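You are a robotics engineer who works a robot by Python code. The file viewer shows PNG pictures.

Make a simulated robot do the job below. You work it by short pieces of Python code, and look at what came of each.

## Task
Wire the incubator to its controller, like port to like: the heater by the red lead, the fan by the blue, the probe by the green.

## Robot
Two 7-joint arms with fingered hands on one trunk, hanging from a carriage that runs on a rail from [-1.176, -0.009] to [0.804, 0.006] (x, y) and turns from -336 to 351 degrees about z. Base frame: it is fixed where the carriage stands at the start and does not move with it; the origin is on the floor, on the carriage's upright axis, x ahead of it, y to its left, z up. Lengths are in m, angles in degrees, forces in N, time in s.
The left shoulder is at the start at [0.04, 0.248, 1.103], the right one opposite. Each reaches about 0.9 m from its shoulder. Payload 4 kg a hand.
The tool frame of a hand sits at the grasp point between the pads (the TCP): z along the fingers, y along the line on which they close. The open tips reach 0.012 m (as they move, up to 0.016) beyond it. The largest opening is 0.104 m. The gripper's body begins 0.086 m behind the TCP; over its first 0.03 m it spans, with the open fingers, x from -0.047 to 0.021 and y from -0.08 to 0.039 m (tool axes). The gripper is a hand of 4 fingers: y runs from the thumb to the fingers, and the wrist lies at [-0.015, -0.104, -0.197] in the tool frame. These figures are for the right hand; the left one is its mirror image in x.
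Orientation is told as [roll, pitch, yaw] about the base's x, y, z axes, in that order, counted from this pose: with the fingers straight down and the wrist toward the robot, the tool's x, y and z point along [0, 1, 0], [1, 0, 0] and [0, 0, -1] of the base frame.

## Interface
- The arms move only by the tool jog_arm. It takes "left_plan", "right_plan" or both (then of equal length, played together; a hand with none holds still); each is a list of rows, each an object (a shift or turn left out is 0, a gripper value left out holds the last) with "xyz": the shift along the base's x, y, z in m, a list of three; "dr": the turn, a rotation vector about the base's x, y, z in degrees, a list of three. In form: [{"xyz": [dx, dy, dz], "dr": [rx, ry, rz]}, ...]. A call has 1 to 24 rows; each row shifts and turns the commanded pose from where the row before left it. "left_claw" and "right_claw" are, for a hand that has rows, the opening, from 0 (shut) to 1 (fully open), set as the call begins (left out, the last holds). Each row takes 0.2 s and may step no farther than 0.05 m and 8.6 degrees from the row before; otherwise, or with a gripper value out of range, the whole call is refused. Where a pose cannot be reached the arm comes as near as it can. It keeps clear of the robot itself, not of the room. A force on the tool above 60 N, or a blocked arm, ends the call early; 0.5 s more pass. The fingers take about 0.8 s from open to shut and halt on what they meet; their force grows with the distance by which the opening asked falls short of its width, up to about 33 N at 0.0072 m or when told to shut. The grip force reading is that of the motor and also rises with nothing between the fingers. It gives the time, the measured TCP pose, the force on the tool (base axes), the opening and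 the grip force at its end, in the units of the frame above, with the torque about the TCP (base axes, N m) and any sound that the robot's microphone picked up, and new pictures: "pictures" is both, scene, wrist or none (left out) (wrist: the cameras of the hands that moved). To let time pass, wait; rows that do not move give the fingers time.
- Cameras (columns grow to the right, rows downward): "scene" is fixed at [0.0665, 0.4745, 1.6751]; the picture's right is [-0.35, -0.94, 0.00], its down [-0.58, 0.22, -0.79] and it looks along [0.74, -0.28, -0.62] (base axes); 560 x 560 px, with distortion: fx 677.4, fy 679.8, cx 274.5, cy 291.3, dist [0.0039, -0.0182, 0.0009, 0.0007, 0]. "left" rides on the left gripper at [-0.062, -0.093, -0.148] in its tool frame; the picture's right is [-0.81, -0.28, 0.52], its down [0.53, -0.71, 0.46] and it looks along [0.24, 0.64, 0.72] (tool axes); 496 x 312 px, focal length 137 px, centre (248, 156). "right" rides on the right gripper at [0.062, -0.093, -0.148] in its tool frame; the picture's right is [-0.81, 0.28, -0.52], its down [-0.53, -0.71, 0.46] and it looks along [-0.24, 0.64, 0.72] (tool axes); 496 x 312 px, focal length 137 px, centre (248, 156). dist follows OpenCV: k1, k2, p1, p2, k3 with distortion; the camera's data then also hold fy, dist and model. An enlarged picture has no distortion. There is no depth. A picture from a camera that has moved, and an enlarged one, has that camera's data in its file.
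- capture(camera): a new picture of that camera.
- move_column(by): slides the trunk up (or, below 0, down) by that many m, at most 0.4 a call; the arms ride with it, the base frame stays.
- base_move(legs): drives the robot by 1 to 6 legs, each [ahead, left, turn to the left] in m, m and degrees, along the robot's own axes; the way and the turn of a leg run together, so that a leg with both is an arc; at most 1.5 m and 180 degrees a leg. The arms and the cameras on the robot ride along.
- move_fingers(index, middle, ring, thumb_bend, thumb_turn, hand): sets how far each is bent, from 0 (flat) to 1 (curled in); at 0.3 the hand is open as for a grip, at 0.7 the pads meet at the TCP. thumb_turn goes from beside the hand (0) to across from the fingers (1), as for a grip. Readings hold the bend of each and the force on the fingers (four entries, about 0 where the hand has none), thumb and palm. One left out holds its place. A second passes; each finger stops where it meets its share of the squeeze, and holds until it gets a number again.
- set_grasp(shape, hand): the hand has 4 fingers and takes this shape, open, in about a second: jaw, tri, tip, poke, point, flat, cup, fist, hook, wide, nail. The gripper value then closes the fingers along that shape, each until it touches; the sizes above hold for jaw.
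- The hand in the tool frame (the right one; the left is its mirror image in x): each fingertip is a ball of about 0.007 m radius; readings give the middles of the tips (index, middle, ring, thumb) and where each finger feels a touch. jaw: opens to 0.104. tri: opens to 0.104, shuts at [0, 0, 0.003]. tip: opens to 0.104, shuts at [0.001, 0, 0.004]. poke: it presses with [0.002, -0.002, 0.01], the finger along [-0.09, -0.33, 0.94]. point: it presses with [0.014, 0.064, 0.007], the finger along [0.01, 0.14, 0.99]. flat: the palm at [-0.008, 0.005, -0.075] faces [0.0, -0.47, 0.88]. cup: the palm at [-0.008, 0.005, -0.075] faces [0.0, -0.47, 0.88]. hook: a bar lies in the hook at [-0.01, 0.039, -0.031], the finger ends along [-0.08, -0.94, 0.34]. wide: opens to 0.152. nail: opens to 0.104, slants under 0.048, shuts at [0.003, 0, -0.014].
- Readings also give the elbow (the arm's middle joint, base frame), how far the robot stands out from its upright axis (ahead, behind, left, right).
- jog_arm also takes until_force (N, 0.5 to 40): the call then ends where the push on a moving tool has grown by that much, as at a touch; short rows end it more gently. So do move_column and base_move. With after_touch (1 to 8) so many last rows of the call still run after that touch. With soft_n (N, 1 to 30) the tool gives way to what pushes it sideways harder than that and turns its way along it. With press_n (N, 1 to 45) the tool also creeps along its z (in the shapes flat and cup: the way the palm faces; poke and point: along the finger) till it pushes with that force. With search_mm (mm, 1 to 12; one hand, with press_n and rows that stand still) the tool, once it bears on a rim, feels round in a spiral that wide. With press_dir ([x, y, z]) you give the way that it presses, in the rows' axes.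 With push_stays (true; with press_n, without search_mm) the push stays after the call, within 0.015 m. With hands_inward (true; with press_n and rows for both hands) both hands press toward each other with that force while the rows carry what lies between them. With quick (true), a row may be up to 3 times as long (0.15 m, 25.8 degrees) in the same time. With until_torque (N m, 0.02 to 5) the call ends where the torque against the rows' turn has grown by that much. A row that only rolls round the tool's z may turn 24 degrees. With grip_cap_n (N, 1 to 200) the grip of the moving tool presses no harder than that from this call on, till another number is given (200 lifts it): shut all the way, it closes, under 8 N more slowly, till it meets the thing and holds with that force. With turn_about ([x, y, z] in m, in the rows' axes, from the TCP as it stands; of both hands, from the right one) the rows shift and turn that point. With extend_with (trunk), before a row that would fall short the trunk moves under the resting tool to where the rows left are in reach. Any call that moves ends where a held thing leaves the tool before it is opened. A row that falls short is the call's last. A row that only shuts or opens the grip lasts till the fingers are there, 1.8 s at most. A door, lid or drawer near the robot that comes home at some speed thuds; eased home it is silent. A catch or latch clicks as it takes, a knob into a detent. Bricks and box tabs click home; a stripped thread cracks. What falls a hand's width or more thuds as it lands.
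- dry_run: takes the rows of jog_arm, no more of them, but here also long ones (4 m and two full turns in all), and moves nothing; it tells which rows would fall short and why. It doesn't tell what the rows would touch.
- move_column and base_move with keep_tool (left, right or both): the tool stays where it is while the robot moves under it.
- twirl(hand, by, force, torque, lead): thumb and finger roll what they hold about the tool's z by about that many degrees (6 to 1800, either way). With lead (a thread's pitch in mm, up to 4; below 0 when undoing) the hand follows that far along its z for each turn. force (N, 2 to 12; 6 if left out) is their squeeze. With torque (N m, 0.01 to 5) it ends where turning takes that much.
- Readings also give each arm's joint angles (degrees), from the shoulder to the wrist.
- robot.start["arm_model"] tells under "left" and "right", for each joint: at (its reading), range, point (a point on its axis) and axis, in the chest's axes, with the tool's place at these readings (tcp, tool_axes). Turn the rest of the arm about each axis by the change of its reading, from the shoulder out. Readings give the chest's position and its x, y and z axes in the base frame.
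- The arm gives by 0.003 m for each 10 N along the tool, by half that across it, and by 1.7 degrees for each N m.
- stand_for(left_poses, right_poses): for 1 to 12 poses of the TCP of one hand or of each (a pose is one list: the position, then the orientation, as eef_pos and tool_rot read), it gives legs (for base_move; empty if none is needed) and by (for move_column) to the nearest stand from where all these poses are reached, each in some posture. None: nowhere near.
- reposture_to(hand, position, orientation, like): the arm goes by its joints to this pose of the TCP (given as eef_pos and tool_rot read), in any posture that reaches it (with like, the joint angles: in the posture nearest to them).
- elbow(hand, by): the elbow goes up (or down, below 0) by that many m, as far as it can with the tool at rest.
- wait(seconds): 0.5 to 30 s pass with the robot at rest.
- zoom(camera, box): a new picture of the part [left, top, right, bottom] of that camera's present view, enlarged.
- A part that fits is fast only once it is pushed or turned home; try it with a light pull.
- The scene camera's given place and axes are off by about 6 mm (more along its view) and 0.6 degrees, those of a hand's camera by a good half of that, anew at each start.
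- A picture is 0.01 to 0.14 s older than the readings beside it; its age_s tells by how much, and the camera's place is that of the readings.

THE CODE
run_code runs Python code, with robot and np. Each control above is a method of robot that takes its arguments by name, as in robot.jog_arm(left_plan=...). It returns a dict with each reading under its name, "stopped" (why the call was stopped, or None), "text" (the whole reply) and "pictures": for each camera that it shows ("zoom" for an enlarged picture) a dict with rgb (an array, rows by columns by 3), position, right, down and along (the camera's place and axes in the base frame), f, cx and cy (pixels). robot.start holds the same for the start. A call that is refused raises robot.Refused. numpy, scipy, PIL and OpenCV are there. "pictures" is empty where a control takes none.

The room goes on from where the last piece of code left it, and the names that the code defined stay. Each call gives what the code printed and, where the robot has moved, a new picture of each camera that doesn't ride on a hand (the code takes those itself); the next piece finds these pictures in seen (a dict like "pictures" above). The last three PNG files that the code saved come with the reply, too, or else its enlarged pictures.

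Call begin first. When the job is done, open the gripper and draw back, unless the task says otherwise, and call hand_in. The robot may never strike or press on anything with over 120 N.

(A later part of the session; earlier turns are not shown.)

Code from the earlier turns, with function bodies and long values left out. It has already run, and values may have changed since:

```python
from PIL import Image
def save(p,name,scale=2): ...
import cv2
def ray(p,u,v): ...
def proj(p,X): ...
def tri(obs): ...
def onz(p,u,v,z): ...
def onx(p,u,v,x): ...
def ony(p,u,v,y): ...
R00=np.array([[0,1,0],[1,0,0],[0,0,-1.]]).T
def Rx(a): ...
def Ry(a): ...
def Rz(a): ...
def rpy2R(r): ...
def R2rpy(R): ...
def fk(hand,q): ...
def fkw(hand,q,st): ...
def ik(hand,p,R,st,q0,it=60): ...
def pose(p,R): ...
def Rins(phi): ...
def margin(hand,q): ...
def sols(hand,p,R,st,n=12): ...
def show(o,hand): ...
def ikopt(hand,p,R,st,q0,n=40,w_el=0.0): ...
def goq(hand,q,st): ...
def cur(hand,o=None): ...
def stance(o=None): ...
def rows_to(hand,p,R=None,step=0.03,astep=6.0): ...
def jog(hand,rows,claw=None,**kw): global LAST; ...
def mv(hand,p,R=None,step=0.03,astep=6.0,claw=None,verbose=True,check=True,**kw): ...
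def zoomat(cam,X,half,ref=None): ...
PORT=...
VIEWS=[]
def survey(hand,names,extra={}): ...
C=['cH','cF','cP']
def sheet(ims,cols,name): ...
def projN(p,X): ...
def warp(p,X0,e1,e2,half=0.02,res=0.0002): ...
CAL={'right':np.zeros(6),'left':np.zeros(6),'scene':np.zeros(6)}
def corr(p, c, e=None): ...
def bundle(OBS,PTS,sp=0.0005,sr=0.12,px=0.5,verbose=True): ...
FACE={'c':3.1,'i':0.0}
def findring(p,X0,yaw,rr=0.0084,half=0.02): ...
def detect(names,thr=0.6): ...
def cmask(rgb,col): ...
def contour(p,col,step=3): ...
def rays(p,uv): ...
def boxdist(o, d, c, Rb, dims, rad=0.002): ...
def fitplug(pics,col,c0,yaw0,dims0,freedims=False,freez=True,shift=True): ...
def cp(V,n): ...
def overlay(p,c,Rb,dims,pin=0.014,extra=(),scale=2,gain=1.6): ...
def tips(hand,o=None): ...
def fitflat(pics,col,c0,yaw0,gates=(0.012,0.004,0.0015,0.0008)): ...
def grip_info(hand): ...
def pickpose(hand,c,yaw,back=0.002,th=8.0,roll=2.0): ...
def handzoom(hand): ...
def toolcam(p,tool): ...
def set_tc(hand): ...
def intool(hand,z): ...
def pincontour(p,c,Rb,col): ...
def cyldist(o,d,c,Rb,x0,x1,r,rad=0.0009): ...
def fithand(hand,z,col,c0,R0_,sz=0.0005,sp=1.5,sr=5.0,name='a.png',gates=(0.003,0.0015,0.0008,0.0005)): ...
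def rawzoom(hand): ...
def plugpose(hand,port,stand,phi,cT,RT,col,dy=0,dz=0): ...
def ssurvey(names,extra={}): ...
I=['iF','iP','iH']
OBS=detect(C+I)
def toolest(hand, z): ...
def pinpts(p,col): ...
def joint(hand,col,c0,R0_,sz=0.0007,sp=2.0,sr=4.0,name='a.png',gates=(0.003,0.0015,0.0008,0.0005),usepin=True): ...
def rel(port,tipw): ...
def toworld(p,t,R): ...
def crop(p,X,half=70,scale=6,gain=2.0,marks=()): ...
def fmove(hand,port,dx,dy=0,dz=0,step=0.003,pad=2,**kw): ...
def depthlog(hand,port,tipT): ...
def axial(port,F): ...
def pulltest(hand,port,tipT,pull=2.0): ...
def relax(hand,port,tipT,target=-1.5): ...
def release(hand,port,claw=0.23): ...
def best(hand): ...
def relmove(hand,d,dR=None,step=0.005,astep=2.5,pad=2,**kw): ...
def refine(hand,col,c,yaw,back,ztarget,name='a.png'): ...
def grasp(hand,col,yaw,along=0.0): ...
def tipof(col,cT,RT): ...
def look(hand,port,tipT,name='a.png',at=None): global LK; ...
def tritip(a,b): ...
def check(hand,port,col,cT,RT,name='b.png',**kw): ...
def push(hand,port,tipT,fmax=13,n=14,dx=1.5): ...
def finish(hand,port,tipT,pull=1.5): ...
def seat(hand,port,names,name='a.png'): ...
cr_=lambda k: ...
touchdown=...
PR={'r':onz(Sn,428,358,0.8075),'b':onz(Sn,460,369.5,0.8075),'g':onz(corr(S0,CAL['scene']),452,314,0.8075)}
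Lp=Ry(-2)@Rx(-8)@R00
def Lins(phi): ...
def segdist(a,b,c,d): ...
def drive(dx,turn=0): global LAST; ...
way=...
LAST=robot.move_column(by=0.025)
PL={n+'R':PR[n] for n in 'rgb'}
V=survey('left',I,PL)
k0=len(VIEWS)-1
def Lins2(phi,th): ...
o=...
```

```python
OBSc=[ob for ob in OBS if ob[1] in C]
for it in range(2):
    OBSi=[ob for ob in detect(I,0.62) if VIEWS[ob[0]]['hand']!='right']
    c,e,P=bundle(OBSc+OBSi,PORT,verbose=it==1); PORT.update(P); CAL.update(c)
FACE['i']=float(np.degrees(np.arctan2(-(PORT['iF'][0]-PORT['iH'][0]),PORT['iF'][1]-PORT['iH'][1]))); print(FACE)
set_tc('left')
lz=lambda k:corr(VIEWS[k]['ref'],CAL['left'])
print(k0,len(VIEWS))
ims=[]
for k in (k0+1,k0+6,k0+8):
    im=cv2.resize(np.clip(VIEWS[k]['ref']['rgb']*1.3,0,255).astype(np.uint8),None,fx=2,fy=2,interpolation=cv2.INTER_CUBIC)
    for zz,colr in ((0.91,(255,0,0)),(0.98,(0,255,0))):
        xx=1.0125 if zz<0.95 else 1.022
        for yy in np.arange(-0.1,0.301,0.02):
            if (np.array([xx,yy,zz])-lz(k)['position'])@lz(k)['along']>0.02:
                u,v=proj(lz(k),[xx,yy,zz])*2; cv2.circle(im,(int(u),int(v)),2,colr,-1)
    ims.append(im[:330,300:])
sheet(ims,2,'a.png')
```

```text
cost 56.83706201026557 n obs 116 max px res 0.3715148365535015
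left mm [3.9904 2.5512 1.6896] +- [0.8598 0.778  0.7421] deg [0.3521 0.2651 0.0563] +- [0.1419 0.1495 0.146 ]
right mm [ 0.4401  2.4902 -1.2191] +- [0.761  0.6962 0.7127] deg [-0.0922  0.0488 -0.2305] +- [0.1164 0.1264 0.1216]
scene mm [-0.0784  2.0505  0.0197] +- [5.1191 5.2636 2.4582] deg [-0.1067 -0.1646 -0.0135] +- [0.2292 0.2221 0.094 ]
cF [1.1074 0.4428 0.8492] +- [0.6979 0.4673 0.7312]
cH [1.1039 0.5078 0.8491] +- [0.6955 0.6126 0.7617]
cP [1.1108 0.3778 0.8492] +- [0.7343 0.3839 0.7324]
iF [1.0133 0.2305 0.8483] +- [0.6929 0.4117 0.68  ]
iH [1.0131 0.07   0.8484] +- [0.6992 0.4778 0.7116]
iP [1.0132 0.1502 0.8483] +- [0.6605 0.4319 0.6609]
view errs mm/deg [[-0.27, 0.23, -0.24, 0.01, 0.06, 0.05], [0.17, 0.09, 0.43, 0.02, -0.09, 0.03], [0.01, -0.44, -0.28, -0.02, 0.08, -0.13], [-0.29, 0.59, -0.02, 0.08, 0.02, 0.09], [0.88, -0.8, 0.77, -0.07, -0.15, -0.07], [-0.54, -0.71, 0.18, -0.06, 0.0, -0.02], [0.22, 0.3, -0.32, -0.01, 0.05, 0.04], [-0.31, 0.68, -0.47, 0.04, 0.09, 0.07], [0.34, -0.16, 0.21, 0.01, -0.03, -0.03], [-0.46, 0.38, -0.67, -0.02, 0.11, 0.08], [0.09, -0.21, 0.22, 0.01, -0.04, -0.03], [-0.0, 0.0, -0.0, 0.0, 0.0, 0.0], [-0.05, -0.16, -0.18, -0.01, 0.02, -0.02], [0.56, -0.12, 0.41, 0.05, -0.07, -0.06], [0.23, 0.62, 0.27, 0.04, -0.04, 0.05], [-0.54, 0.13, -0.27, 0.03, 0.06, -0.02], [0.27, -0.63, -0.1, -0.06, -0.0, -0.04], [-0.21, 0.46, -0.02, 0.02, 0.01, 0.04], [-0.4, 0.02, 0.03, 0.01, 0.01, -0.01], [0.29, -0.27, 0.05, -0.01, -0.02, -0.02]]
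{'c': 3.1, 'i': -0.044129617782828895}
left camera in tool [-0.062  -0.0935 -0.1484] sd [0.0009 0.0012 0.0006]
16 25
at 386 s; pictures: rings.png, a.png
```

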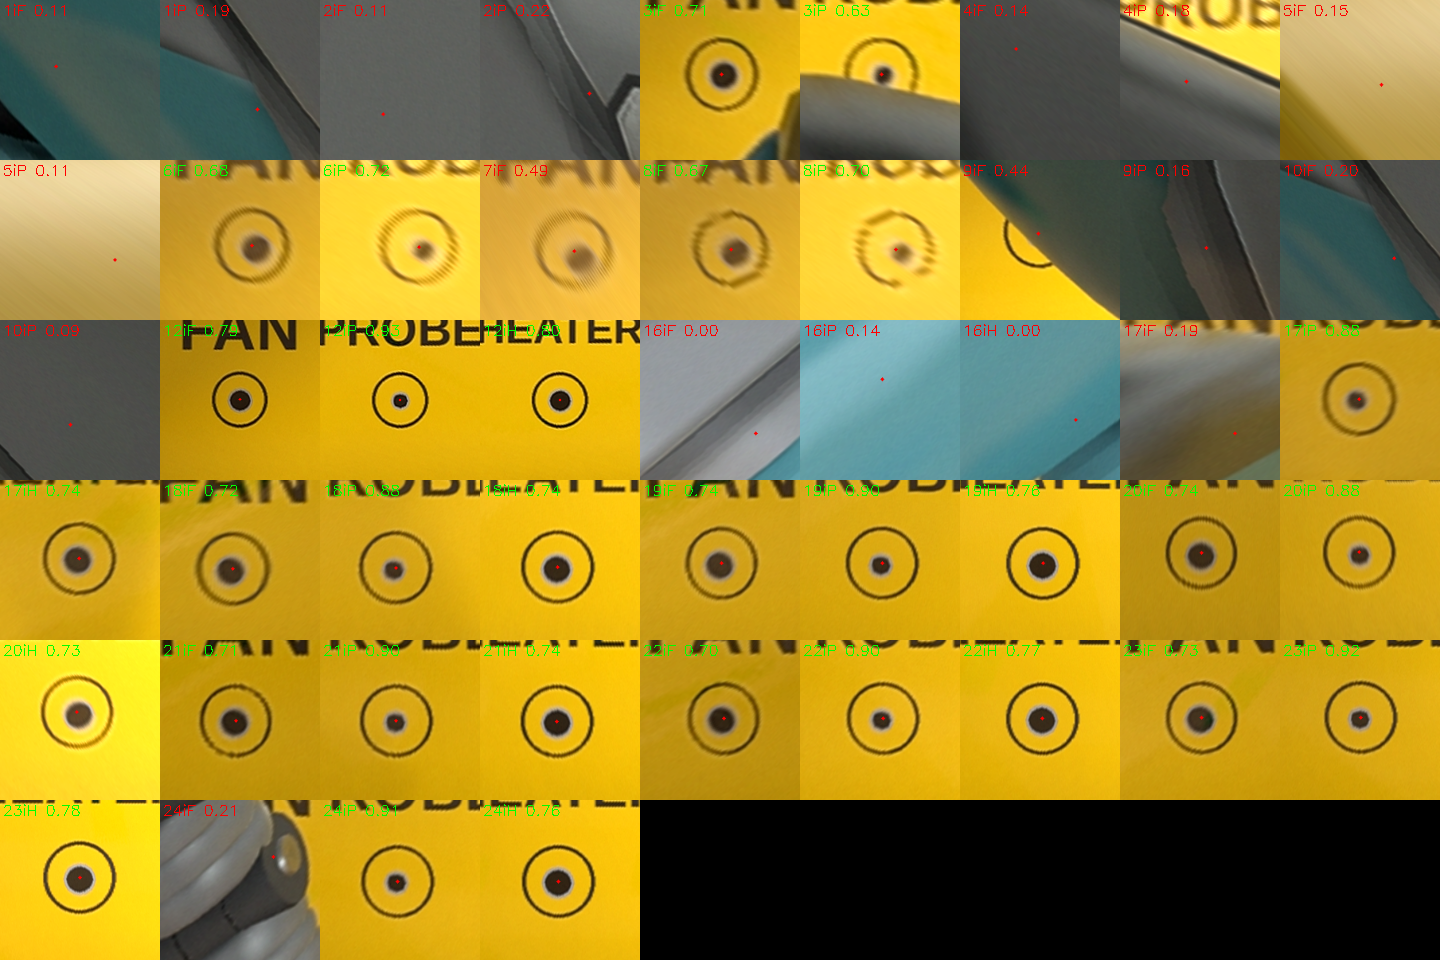

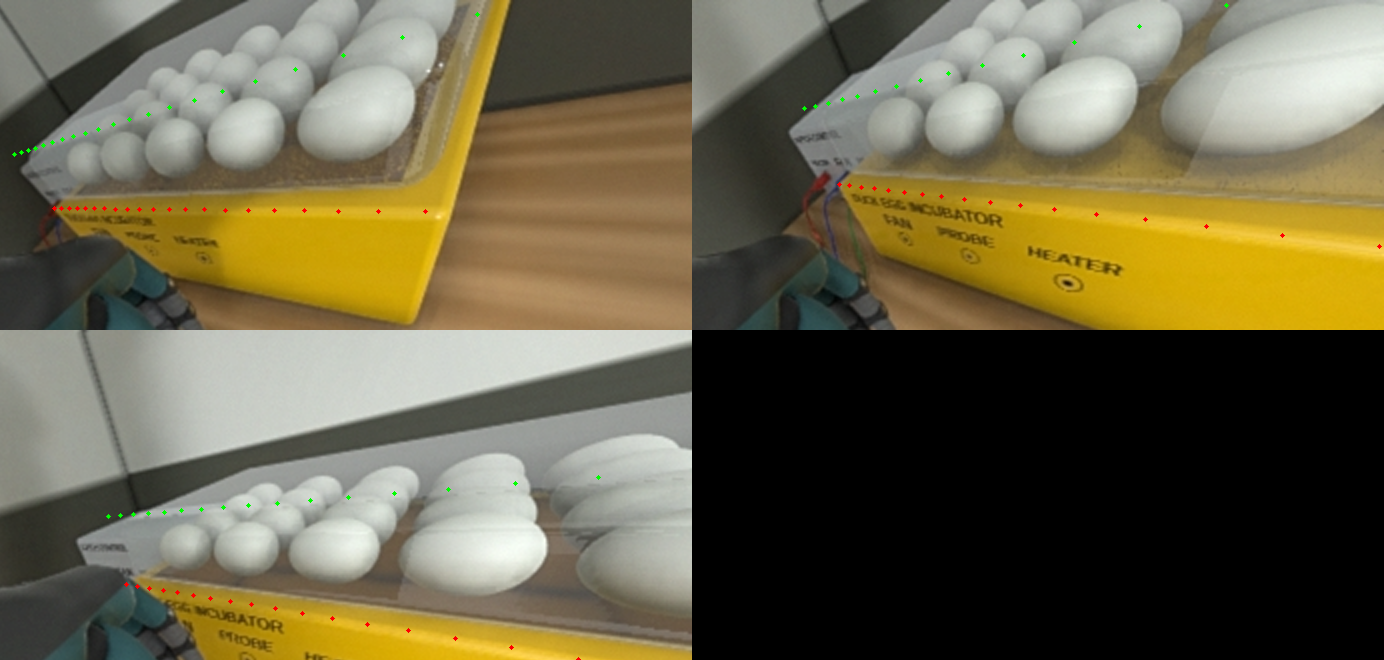

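```python
cr,yr=fitflat([cp(VIEWS[k0],'rR')],'r',PR['r'],-90)
pp,Rk=pickpose('left',cr,yr,back=0.0005)
o=mv('left',[0.87,0.0,0.88],Rz(30)@Rk,claw=0.26)
o=mv('left',[pp[0],pp[1],0.86],Rk)
o=mv('left',[pp[0],pp[1],0.832],Rk,step=0.01); o=jog('left',[{}]*2); _=handzoom('left')
cr,yr,Rk=refine('left','r',cr,yr,0.001,0.820,name='b.png')
touchdown('left','r',cr,yr)
```

```text
fit [ 0.808  -0.0979] -101.9 n 71 rms mm 0.24
t 387.4 stop: None | pos [0.8693, -0.0017, 0.8809] rot [-7.8, -1.8, 18.0] F [0.4, 0.1, 0.2] w 0.0277 g 0.0
   q [76.5, 39.4, -134.3, 129.8, -155.9, 96.1, -13.7] elbow [0.9709, 0.2011, 1.2559] chest [0.4845, 0.0038, 1.3446] out [0.37, 0.094, 0.517, 0.642]
t 388.9 stop: None | pos [0.8091, -0.0963, 0.8597] rot [-7.8, -2.0, -11.8] F [0.0, -0.7, 1.0] w 0.0277 g 0.1
   q [76.9, 22.5, -137.2, 124.1, -163.4, 88.2, -26.3] elbow [0.9593, 0.1088, 1.2527] chest [0.4846, 0.0038, 1.3449] out [0.415, 0.094, 0.429, 0.642]
t 390.0 stop: None | pos [0.8088, -0.0986, 0.8301] rot [-8.4, -1.8, -11.6] F [0.7, -0.4, 0.0] w 0.0277 g 0.0
   q [76.6, 18.1, -141.3, 119.6, -163.5, 85.0, -21.3] elbow [0.9541, 0.0899, 1.2458] chest [0.4844, 0.0039, 1.3423] out [0.42, 0.094, 0.405, 0.642]
fit [ 0.8078 -0.0971] -101.0 n 47 rms mm 0.17
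correction mm [  1.0378   2.763  -10.733 ]
t 394.2 stop: stopped in row 10 (left hand): the force on the tool changed by as much as was asked; the commanded pose now lies on the row's line, as far along as the tool got | pos [0.81, -0.0961, 0.8144] rot [-8.0, -2.4, -11.2] F [-0.2, 1.1, 2.2] w 0.0258 g 0.0
   q [74.1, 16.4, -142.4, 115.9, -164.3, 84.6, -20.0] elbow [0.9462, 0.0817, 1.2374] chest [0.4853, 0.0035, 1.3462] out [0.417, 0.094, 0.395, 0.642]
  ff [0.0, 0.1, 0.0, 0.0, 0.9, 0.0] tips [[-0.009, 0.0196, 0.0043], [0.009, 0.0199, 0.0037], [0.0002, -0.0214, 0.0029]] touch [None, None, None, [0.0064, -0.023, 0.0121]]
[ 0.8092 -0.0965  0.8145] [ 0.8092 -0.0968  0.8138]
fit [ 0.809  -0.0971] -102.1 n 67 rms mm 0.22
plug in tool [ 0.0001 -0.0003  0.0055]
at 394 s; pictures: scene, b.png, a.png
```

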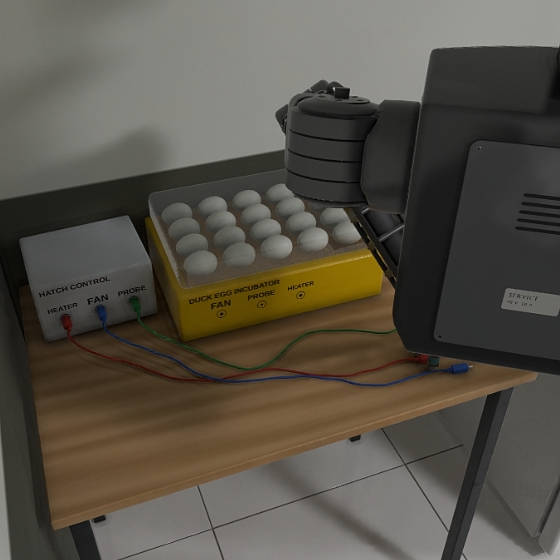

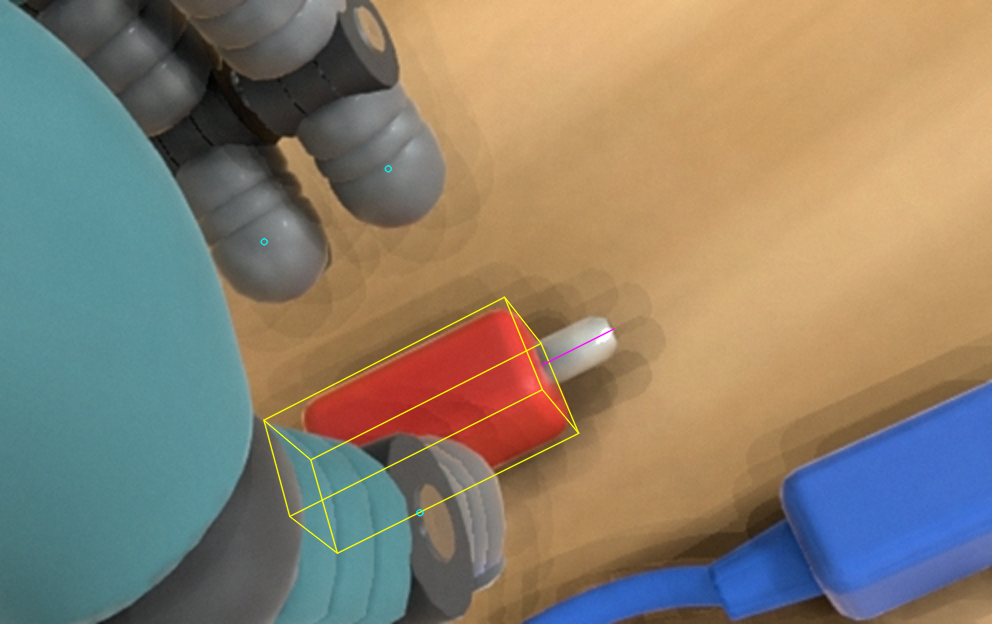

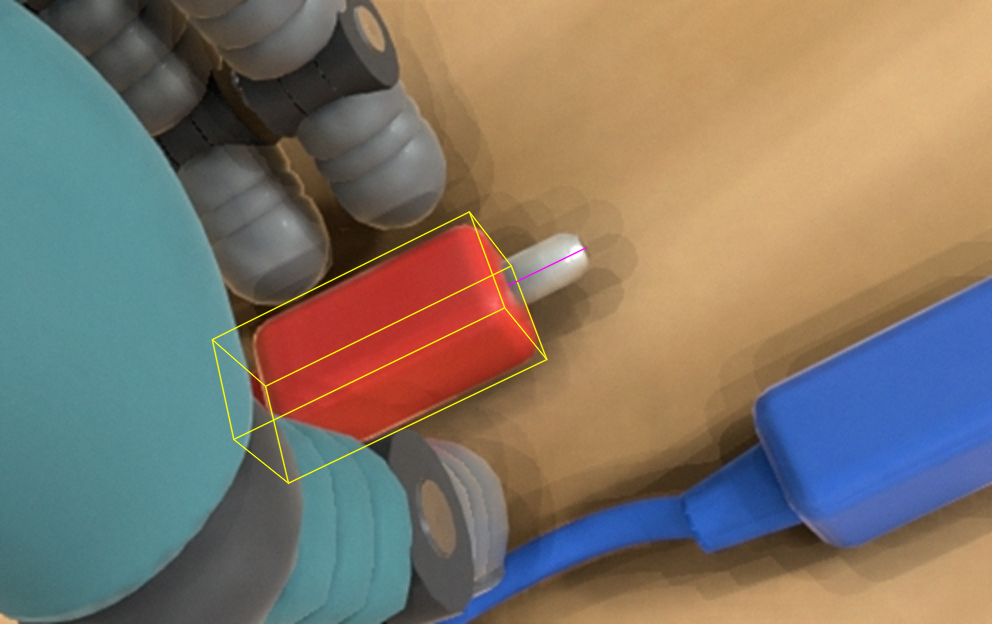

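```python
ok=grasp('left','r',yr,-0.0003)
if ok:
    RT0=Rk.T@Rz(yr); cT,RT=fithand('left',rawzoom('left'),'r',np.array([0.0,-0.001,0.006]),RT0,sp=0.5,name='c.png')
    tipT=tipof('r',cT,RT)
    p,R=plugpose('left','iH',0.03,-30,cT,RT,'r'); print(p,R2rpy(R),'wrist',p+R@[0.015,-0.104,-0.197],'cam',p+R@[-0.062,-0.093,-0.148])
```

```text
t 397.0 stop: None | pos [0.8066, -0.0954, 0.8138] rot [-8.0, -2.5, -11.2] F [-0.4, -0.1, -0.2] w 0.0103 g 7.0
   q [74.5, 15.8, -143.0, 116.0, -163.9, 84.6, -19.3] elbow [0.945, 0.0793, 1.238] chest [0.4852, 0.0035, 1.346] out [0.419, 0.094, 0.391, 0.642]
  ff [3.1, 3.0, 0.1, 0.0, 5.9, 0.0] tips [[-0.0082, 0.0119, 0.0041], [0.0089, 0.0113, 0.0042], [-0.0002, -0.013, 0.0026]] touch [[-0.0078, 0.0068, 0.0045], [0.0074, 0.0065, 0.003], None, [0.0, -0.008, 0.0026]]
None [0.8072, -0.0958, 0.818] 0.0103
  ff [3.0, 3.0, 0.1, 0.0, 6.0, 0.0] tips [[-0.0082, 0.0119, 0.0041], [0.0089, 0.0113, 0.0042], [-0.0002, -0.013, 0.0026]] touch [[-0.0079, 0.0066, 0.0045], [0.0071, 0.0064, 0.0025], None, [-0.0006, -0.0083, 0.0026]]
None [0.8093, -0.0961, 0.822] 0.0104
  ff [4.6, 4.2, 0.0, 0.1, 8.9, 0.0] tips [[-0.0087, 0.0116, 0.0042], [0.0101, 0.0109, 0.0031], [-0.0016, -0.0128, 0.0031]] touch [[-0.0091, 0.0069, 0.0039], [0.0077, 0.0061, 0.0032], None, [0.0006, -0.0081, 0.0025]]
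t 404.3 stop: None | pos [0.8075, -0.0949, 0.857] rot [-8.1, -2.6, -11.1] F [0.3, 0.1, 0.7] w 0.0092 g 10.3
   q [79.7, 18.0, -141.2, 123.5, -161.0, 87.3, -20.7] elbow [0.9538, 0.0869, 1.2622] chest [0.4852, 0.0036, 1.346] out [0.424, 0.094, 0.404, 0.642]
  ff [4.9, 4.4, 0.0, 0.1, 9.3, 0.1] tips [[-0.0087, 0.0113, 0.0035], [0.0096, 0.011, 0.004], [0.0, -0.0129, 0.003]] touch [[-0.0093, 0.0061, 0.0028], [0.0089, 0.0056, 0.004], None, [-0.0001, -0.0078, 0.0031]]
in hand: d mm [-1.0511 -1.2056 -0.259 ] deg [ 2.2789  0.0065 -0.8519] n 61 34 | c [ 0.0011 -0.0022  0.0061] axis [-0.9902 -0.0149  0.139 ] tip [-0.0249 -0.0026  0.0097]
[0.9571 0.075  0.8526] [-7.4964 30.2752 90.9423] wrist [0.9164 0.082  1.072 ] cam [0.9993 0.0735 1.0332]
at 404 s; pictures: scene, b.png, c.png
```

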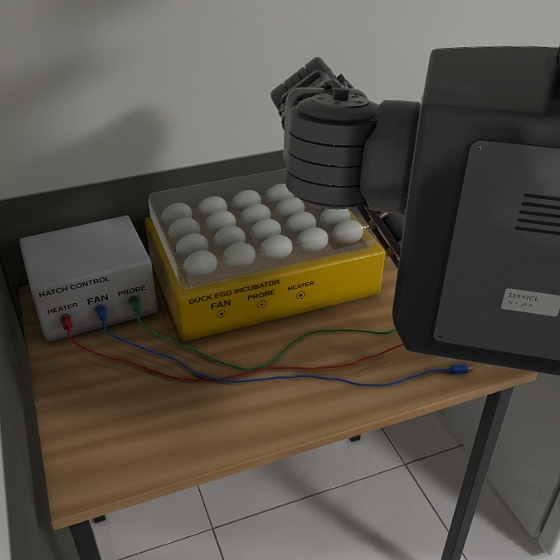

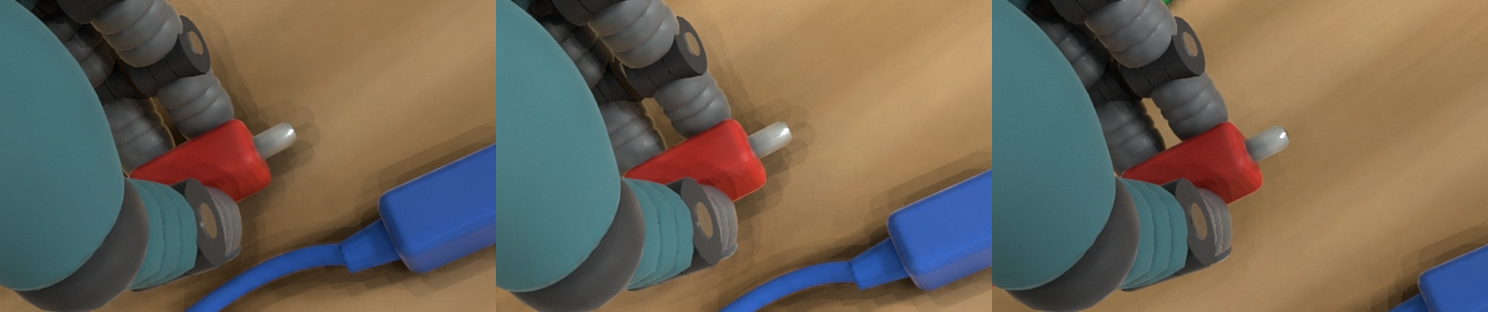

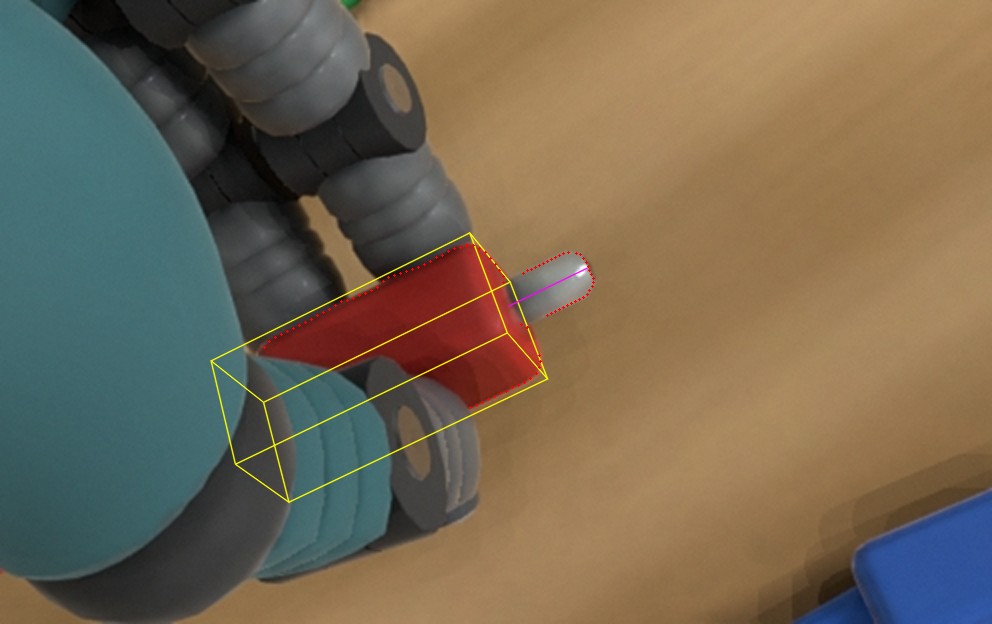

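```python
o=mv('left',[0.88,-0.04,0.86],Rz(50)@Rk,step=0.006,astep=2.5); grip_info('left')
o=mv('left',p+[-0.02,-0.01,0.003],R,step=0.006,astep=2.5); grip_info('left')
o=mv('left',p,R,step=0.005); o=jog('left',[{}]*2); grip_info('left')
_=look('left','iH',tipT)
```

```text
t 408.8 stop: None | pos [0.8819, -0.0421, 0.8597] rot [-7.9, -1.7, 38.9] F [0.6, 0.4, -0.6] w 0.0088 g 10.0
   q [72.6, 29.6, -125.6, 115.5, -137.4, 98.2, -1.4] elbow [0.9604, 0.1507, 1.2414] chest [0.4852, 0.0035, 1.346] out [0.389, 0.094, 0.464, 0.642]
  ff [4.9, 4.6, 0.0, 0.0, 9.5, 0.0] tips [[-0.0087, 0.0113, 0.0035], [0.0096, 0.011, 0.004], [-0.0006, -0.0129, 0.003]] touch [[-0.0088, 0.0057, 0.0043], [0.0087, 0.0056, 0.0031], None, [-0.0006, -0.0073, 0.0028]]
t 414.8 stop: None | pos [0.9361, 0.0656, 0.8544] rot [-7.1, 30.3, 90.8] F [-1.1, -0.8, 0.5] w 0.0088 g 9.8
   q [67.8, 69.0, -116.2, 122.5, -131.3, 65.4, 17.6] elbow [0.9249, 0.3582, 1.2796] chest [0.4852, 0.0034, 1.346] out [0.396, 0.094, 0.617, 0.642]
  ff [4.8, 4.6, 0.0, 0.1, 9.6, 0.1] tips [[-0.0087, 0.0113, 0.0035], [0.0096, 0.011, 0.004], [-0.0006, -0.0129, 0.003]] touch [[-0.0089, 0.0061, 0.0048], [0.0085, 0.0056, 0.0045], None, [-0.0003, -0.0081, 0.0031]]
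t 416.2 stop: None | pos [0.9599, 0.0757, 0.8522] rot [-7.6, 30.4, 91.1] F [-0.6, 0.6, -0.8] w 0.0088 g 9.9
   q [68.1, 70.5, -115.6, 120.1, -130.1, 63.5, 14.3] elbow [0.9246, 0.3646, 1.2835] chest [0.4852, 0.0035, 1.346] out [0.407, 0.094, 0.62, 0.642]
  ff [4.9, 4.7, 0.0, 0.0, 9.6, 0.0] tips [[-0.0087, 0.0113, 0.0035], [0.0096, 0.011, 0.004], [-0.0006, -0.0129, 0.003]] touch [[-0.0091, 0.0065, 0.0033], [0.0087, 0.0056, 0.0032], None, [-0.0009, -0.0083, 0.0021]]
tip rel port by readings [-28.5422   0.7436   0.1202]
at 417 s; pictures: scene, a.png
```

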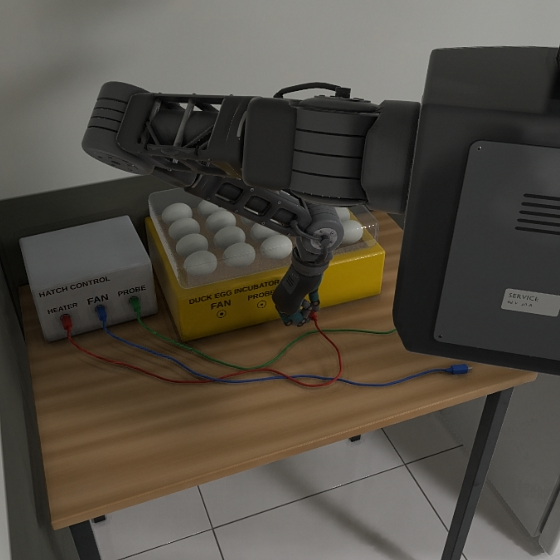

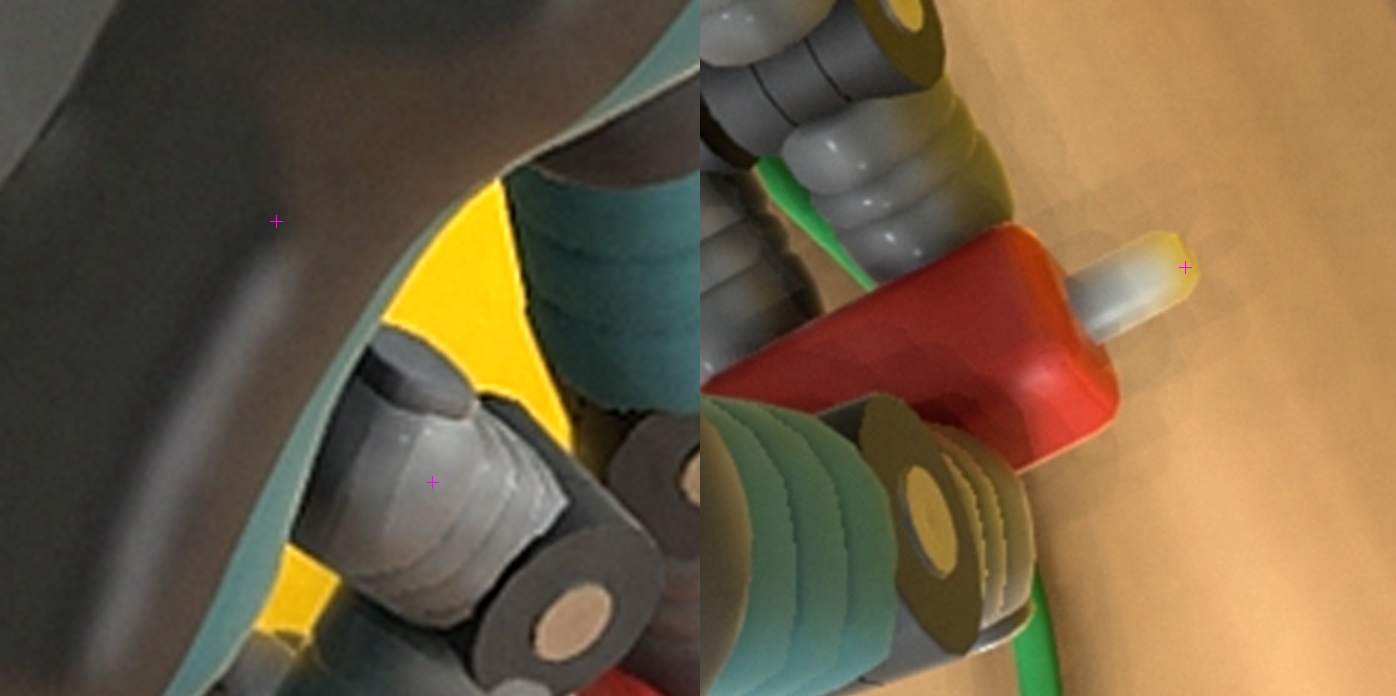

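```python
c1,R1,tT=check('left','iH','r',cT,RT)
```

```text
in hand: d mm [ 0.673  -0.1177 -0.0086] deg [-0.0866  0.0298  3.0623] n 63 6 | c [ 0.0004 -0.0023  0.0062] axis [-0.9895  0.0386  0.1393] tip [-0.0255 -0.0013  0.0098]
rel [-27.9101   1.843   -0.5429] plug rpy [-30.2285   1.4525   2.8377]
at 417 s; pictures: b.png
```

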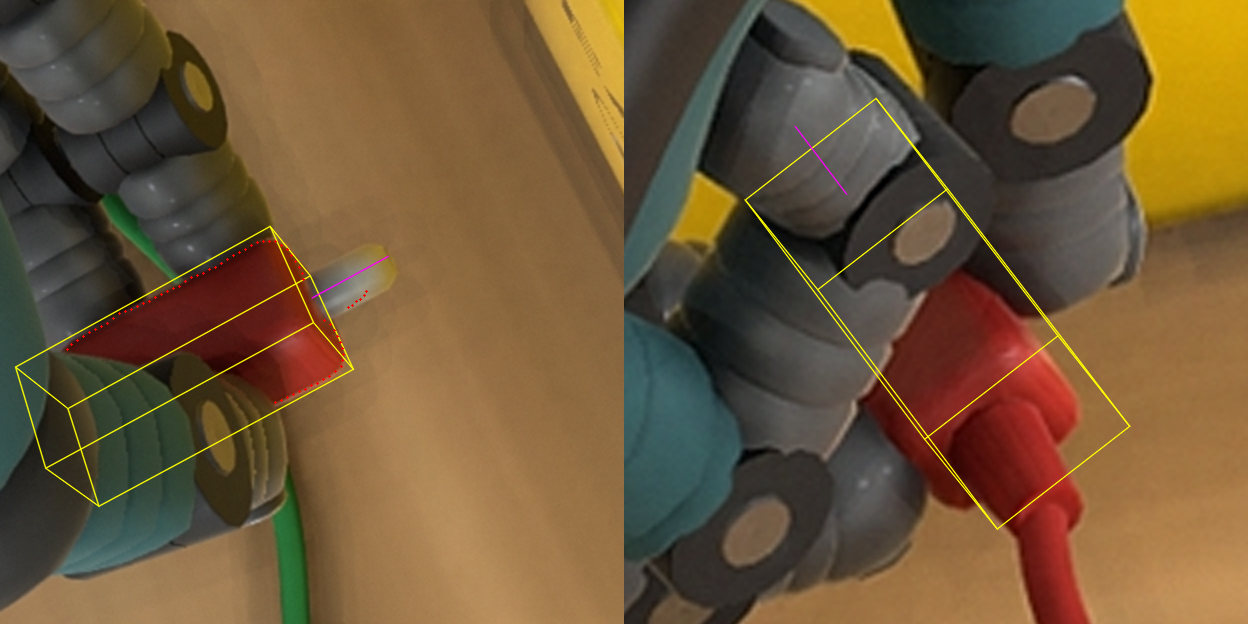

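```python
def turn_about_tip(hand,tipT,dR,extra=np.zeros(3)):
    t,R=cur(hand); v=R@tipT; return relmove(hand,v-dR@v+extra,dR)
o=turn_about_tip('left',tipT,Rx(-15)); show(o,'left')
_=look('left','iH',tipT)
```

```text
t 418.4 stop: None | pos [0.9576, 0.0779, 0.8504] rot [-7.1, 45.1, 91.6] F [0.1, 0.6, -0.1] w 0.0088 g 9.8
   q [64.4, 78.7, -115.8, 120.9, -135.6, 44.2, 12.8] elbow [0.8937, 0.4054, 1.2921] chest [0.4852, 0.0035, 1.346] out [0.376, 0.094, 0.634, 0.642]
tip rel port by readings [-29.9561   1.5349  -0.619 ]
at 418 s; pictures: scene, a.png
```

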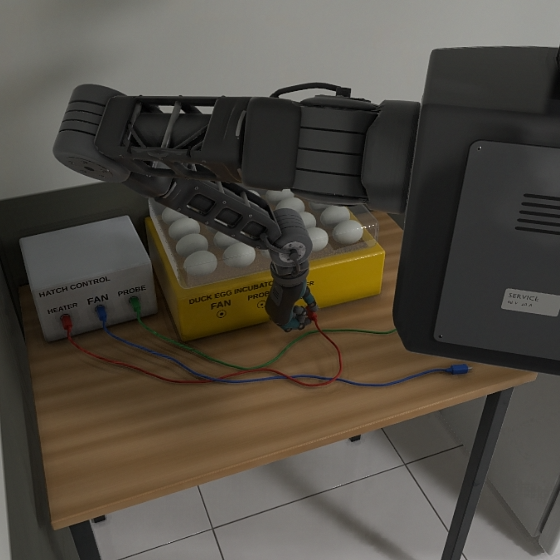

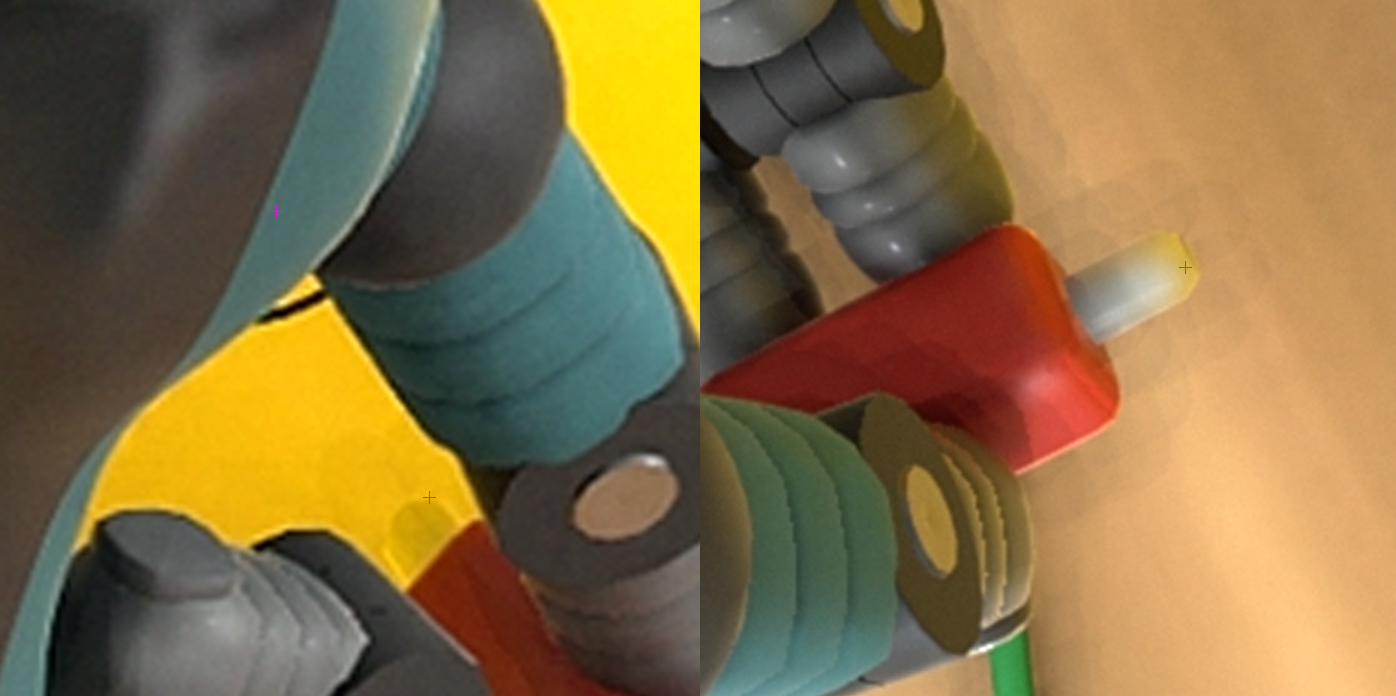

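```python
tT,rr=tritip((410,519),(1187,263))
im,_=crop(LK['ps'],LK['t']+LK['R']@tT,half=35,scale=12,gain=1.0,marks=[LK['t']+LK['R']@tT]); Image.fromarray(im).save('a.png')
```

```text
tri [0.0007, 0.0007] rel [-29.7118   2.0491  -2.2035] in tool [-0.025  -0.0011  0.0105]
at 418 s; pictures: a.png
```

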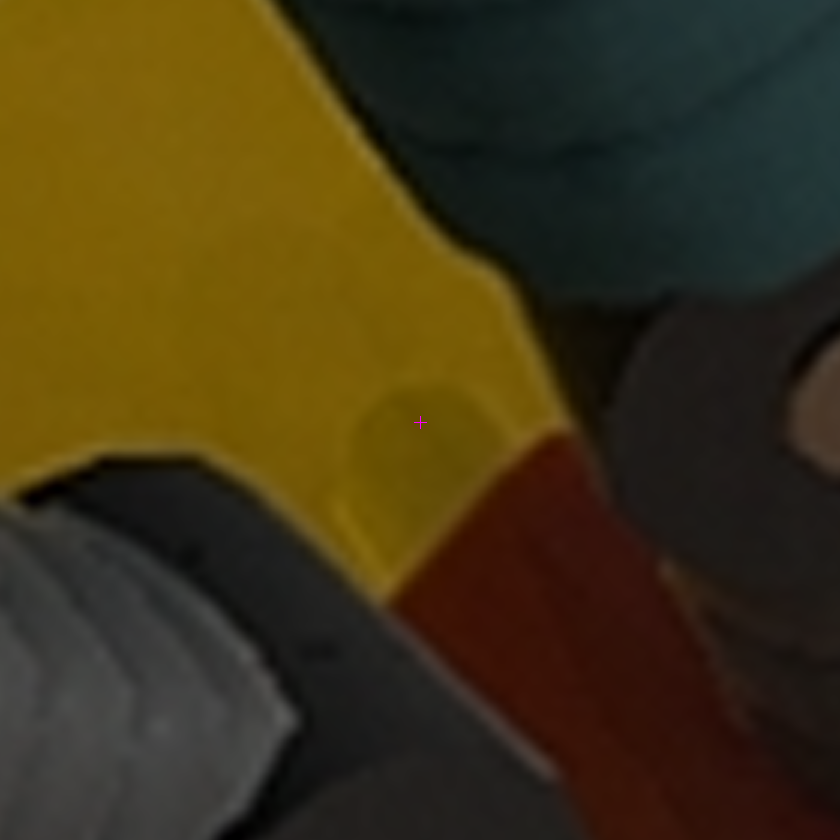

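```python
tipT=tT+np.array([0,0.0002,-0.0002])
o=fmove('left','iH',24.5,-2.4,2.0,pad=4); depthlog('left','iH',tipT)
def look2(hand,port,tipT):
    look(hand,port,tipT,name='a.png'); tw=LK['t']+LK['R']@tipT
    im,_=crop(LK['ps'],(tw+PORT[port])/2,half=35,scale=12,gain=1.3,marks=[tw,PORT[port]]); Image.fromarray(im).save('b.png')
look2('left','iH',tipT)
```

```text
rel [-4.4  0.  -0. ] F [0.07, -0.14, -0.16] T [0.02, 0.03, 0.0] ff [4.9, 4.7, 0.1, 0.1, 9.5, 0.0] tips x [-0.0087, 0.0096, -0.0006] None []
tip rel port by readings [-4.4011  0.041  -0.0218]
at 421 s; pictures: scene, a.png, b.png
```

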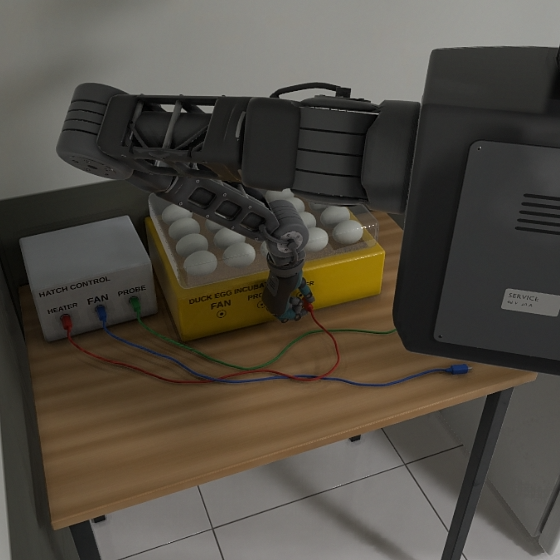

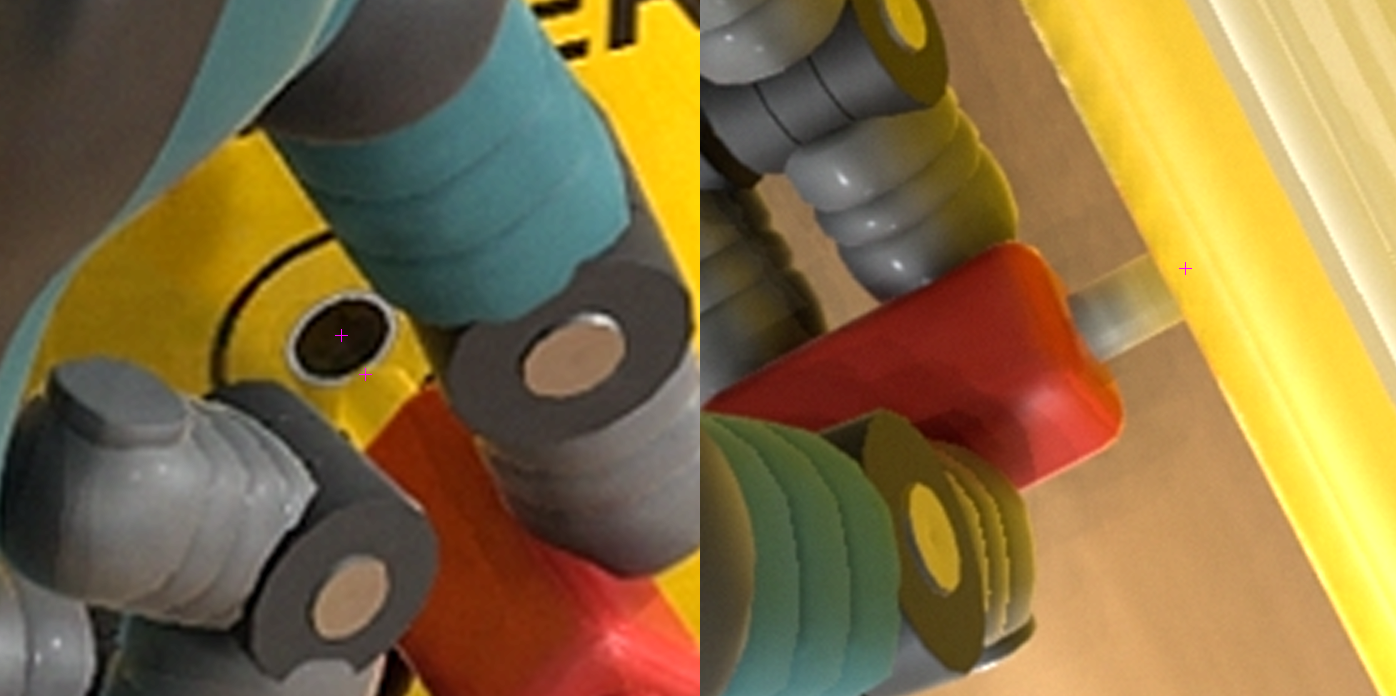

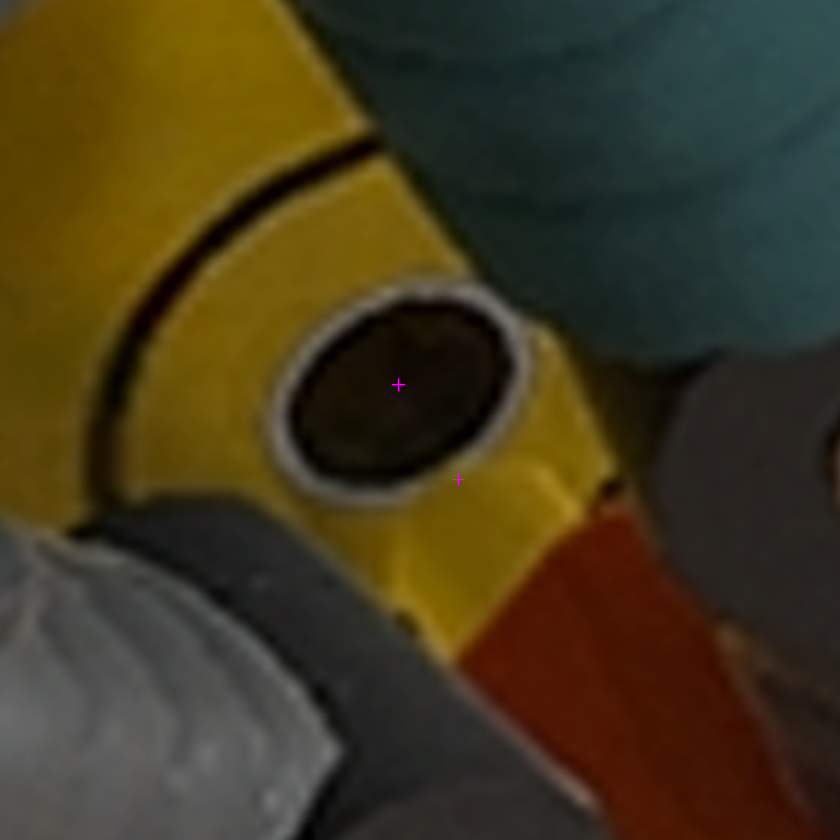

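```python
def insert(hand,port,tipT,reach=10):
    o=fmove(hand,port,reach,step=0.001,pad=0,until_force=2.5); show(o,hand)
    o=jog(hand,[{}]*4,claw=0.0,grip_cap_n=15); depthlog(hand,port,tipT)
    sn=push(hand,port,tipT,fmax=5,n=8)
    t,R,z_,pf=best(hand); dep=rel(port,(2*t+pf)/3+R@tipT)[0]
    if dep>3: sn=push(hand,port,tipT,fmax=15,n=12) or sn
    print('snapped',sn); return sn
o=fmove('left','iH',0,-0.2,0.3,pad=1)
sn=insert('left','iH',tipT,9)
_=look('left','iH',tipT)
```

```text
t 423.3 stop: stopped in row 6 (left hand): the force on the tool changed by as much as was asked; the commanded pose now lies on the row's line, as far along as the tool got | pos [0.9857, 0.0742, 0.8533] rot [-7.2, 45.1, 91.6] F [0.3, 0.0, 1.0] w 0.0088 g 10.6
   q [65.8, 77.9, -114.4, 117.1, -129.9, 43.7, 7.4] elbow [0.8988, 0.4013, 1.2941] chest [0.4852, 0.0035, 1.346] out [0.401, 0.094, 0.633, 0.642]
rel [-1.1 -0.8  0.7] F [0.17, -0.09, 0.66] T [0.01, -0.04, 0.01] ff [7.3, 6.8, 0.1, 0.0, 14.8, 0.0] tips x [-0.0087, 0.0096, -0.0005] None []
rel [-0.4 -1.4  0.1] F [-0.84, -0.03, 0.47] T [-0.02, -0.02, 0.03] ff [7.5, 6.8, 0.1, 0.0, 14.6, 0.1] tips x [-0.0087, 0.0096, -0.0005] None []
rel [ 0.6 -0.7  0.1] F [-1.67, -0.36, 0.46] T [-0.01, 0.0, 0.0] ff [7.1, 7.1, 0.0, 0.1, 14.8, 0.0] tips x [-0.0087, 0.0096, -0.0002] None []
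rel [ 1.4 -0.6  0.4] F [-2.88, 0.33, 0.09] T [-0.01, 0.04, -0.01] ff [7.7, 7.1, 0.0, 0.1, 14.4, 0.0] tips x [-0.0087, 0.0096, -0.0002] None []
rel [ 2.  -0.4  0.5] F [-3.25, 0.07, 0.51] T [0.0, 0.02, -0.01] ff [7.1, 7.4, 0.1, 0.0, 15.0, 0.0] tips x [-0.0092, 0.0096, -0.0002] None []
rel [2.4 0.2 0.4] F [-4.28, 0.18, 0.41] T [-0.02, 0.01, -0.02] ff [7.2, 7.5, 0.0, 0.0, 14.9, 0.0] tips x [-0.0092, 0.0096, -0.0002] None []
rel [ 3.5 -0.5 -0.2] F [-6.23, 0.62, 0.72] T [0.0, -0.03, -0.05] ff [6.8, 8.0, 0.1, 0.0, 15.6, 0.0] tips x [-0.0085, 0.0096, 0.0004] None []
rel [ 4.5 -0.2  0.5] F [-7.47, -0.01, 1.21] T [0.0, -0.01, -0.05] ff [7.0, 8.1, 0.0, 0.0, 15.3, 0.0] tips x [-0.0085, 0.0096, 0.0004] None []
rel [4.7 0.4 0.2] F [-8.41, 0.11, 0.82] T [0.01, -0.01, -0.02] ff [6.6, 8.4, 0.1, 0.0, 15.3, 0.0] tips x [-0.0085, 0.0096, 0.0015] None []
rel [ 5.6 -0.3  0.6] F [-9.85, 0.8, 0.6] T [-0.01, 0.02, -0.02] ff [6.9, 8.2, 0.0, 0.1, 14.8, 0.1] tips x [-0.0085, 0.0096, -0.0003] None []
rel [ 8.9 -0.5  0.8] F [-8.24, 0.52, 0.28] T [-0.01, 0.02, -0.04] ff [7.1, 7.5, 0.0, 0.1, 14.2, 0.0] tips x [-0.0085, 0.0096, -0.0011] None ['heard: snap']
rel [ 9.5 -0.5  1.1] F [-9.41, 0.32, 0.82] T [-0.04, 0.01, 0.0] ff [6.6, 8.0, 0.0, 0.0, 14.6, 0.0] tips x [-0.0085, 0.0096, -0.0011] None []
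rel [ 8.9 -0.2  1.1] F [-9.73, 0.69, 1.27] T [0.01, -0.01, -0.02] ff [6.3, 8.0, 0.1, 0.0, 14.9, 0.0] tips x [-0.0085, 0.0096, 0.0001] None []
rel [9.3 0.3 1.3] F [-11.02, -0.27, -2.78] T [0.01, 0.05, -0.06] ff [6.8, 8.7, 0.0, 0.0, 13.8, 0.0] tips x [-0.0085, 0.0096, 0.0005] None []
snapped True
tip rel port by readings [9.3345 0.3054 1.2704]
at 441 s; pictures: scene, a.png
```

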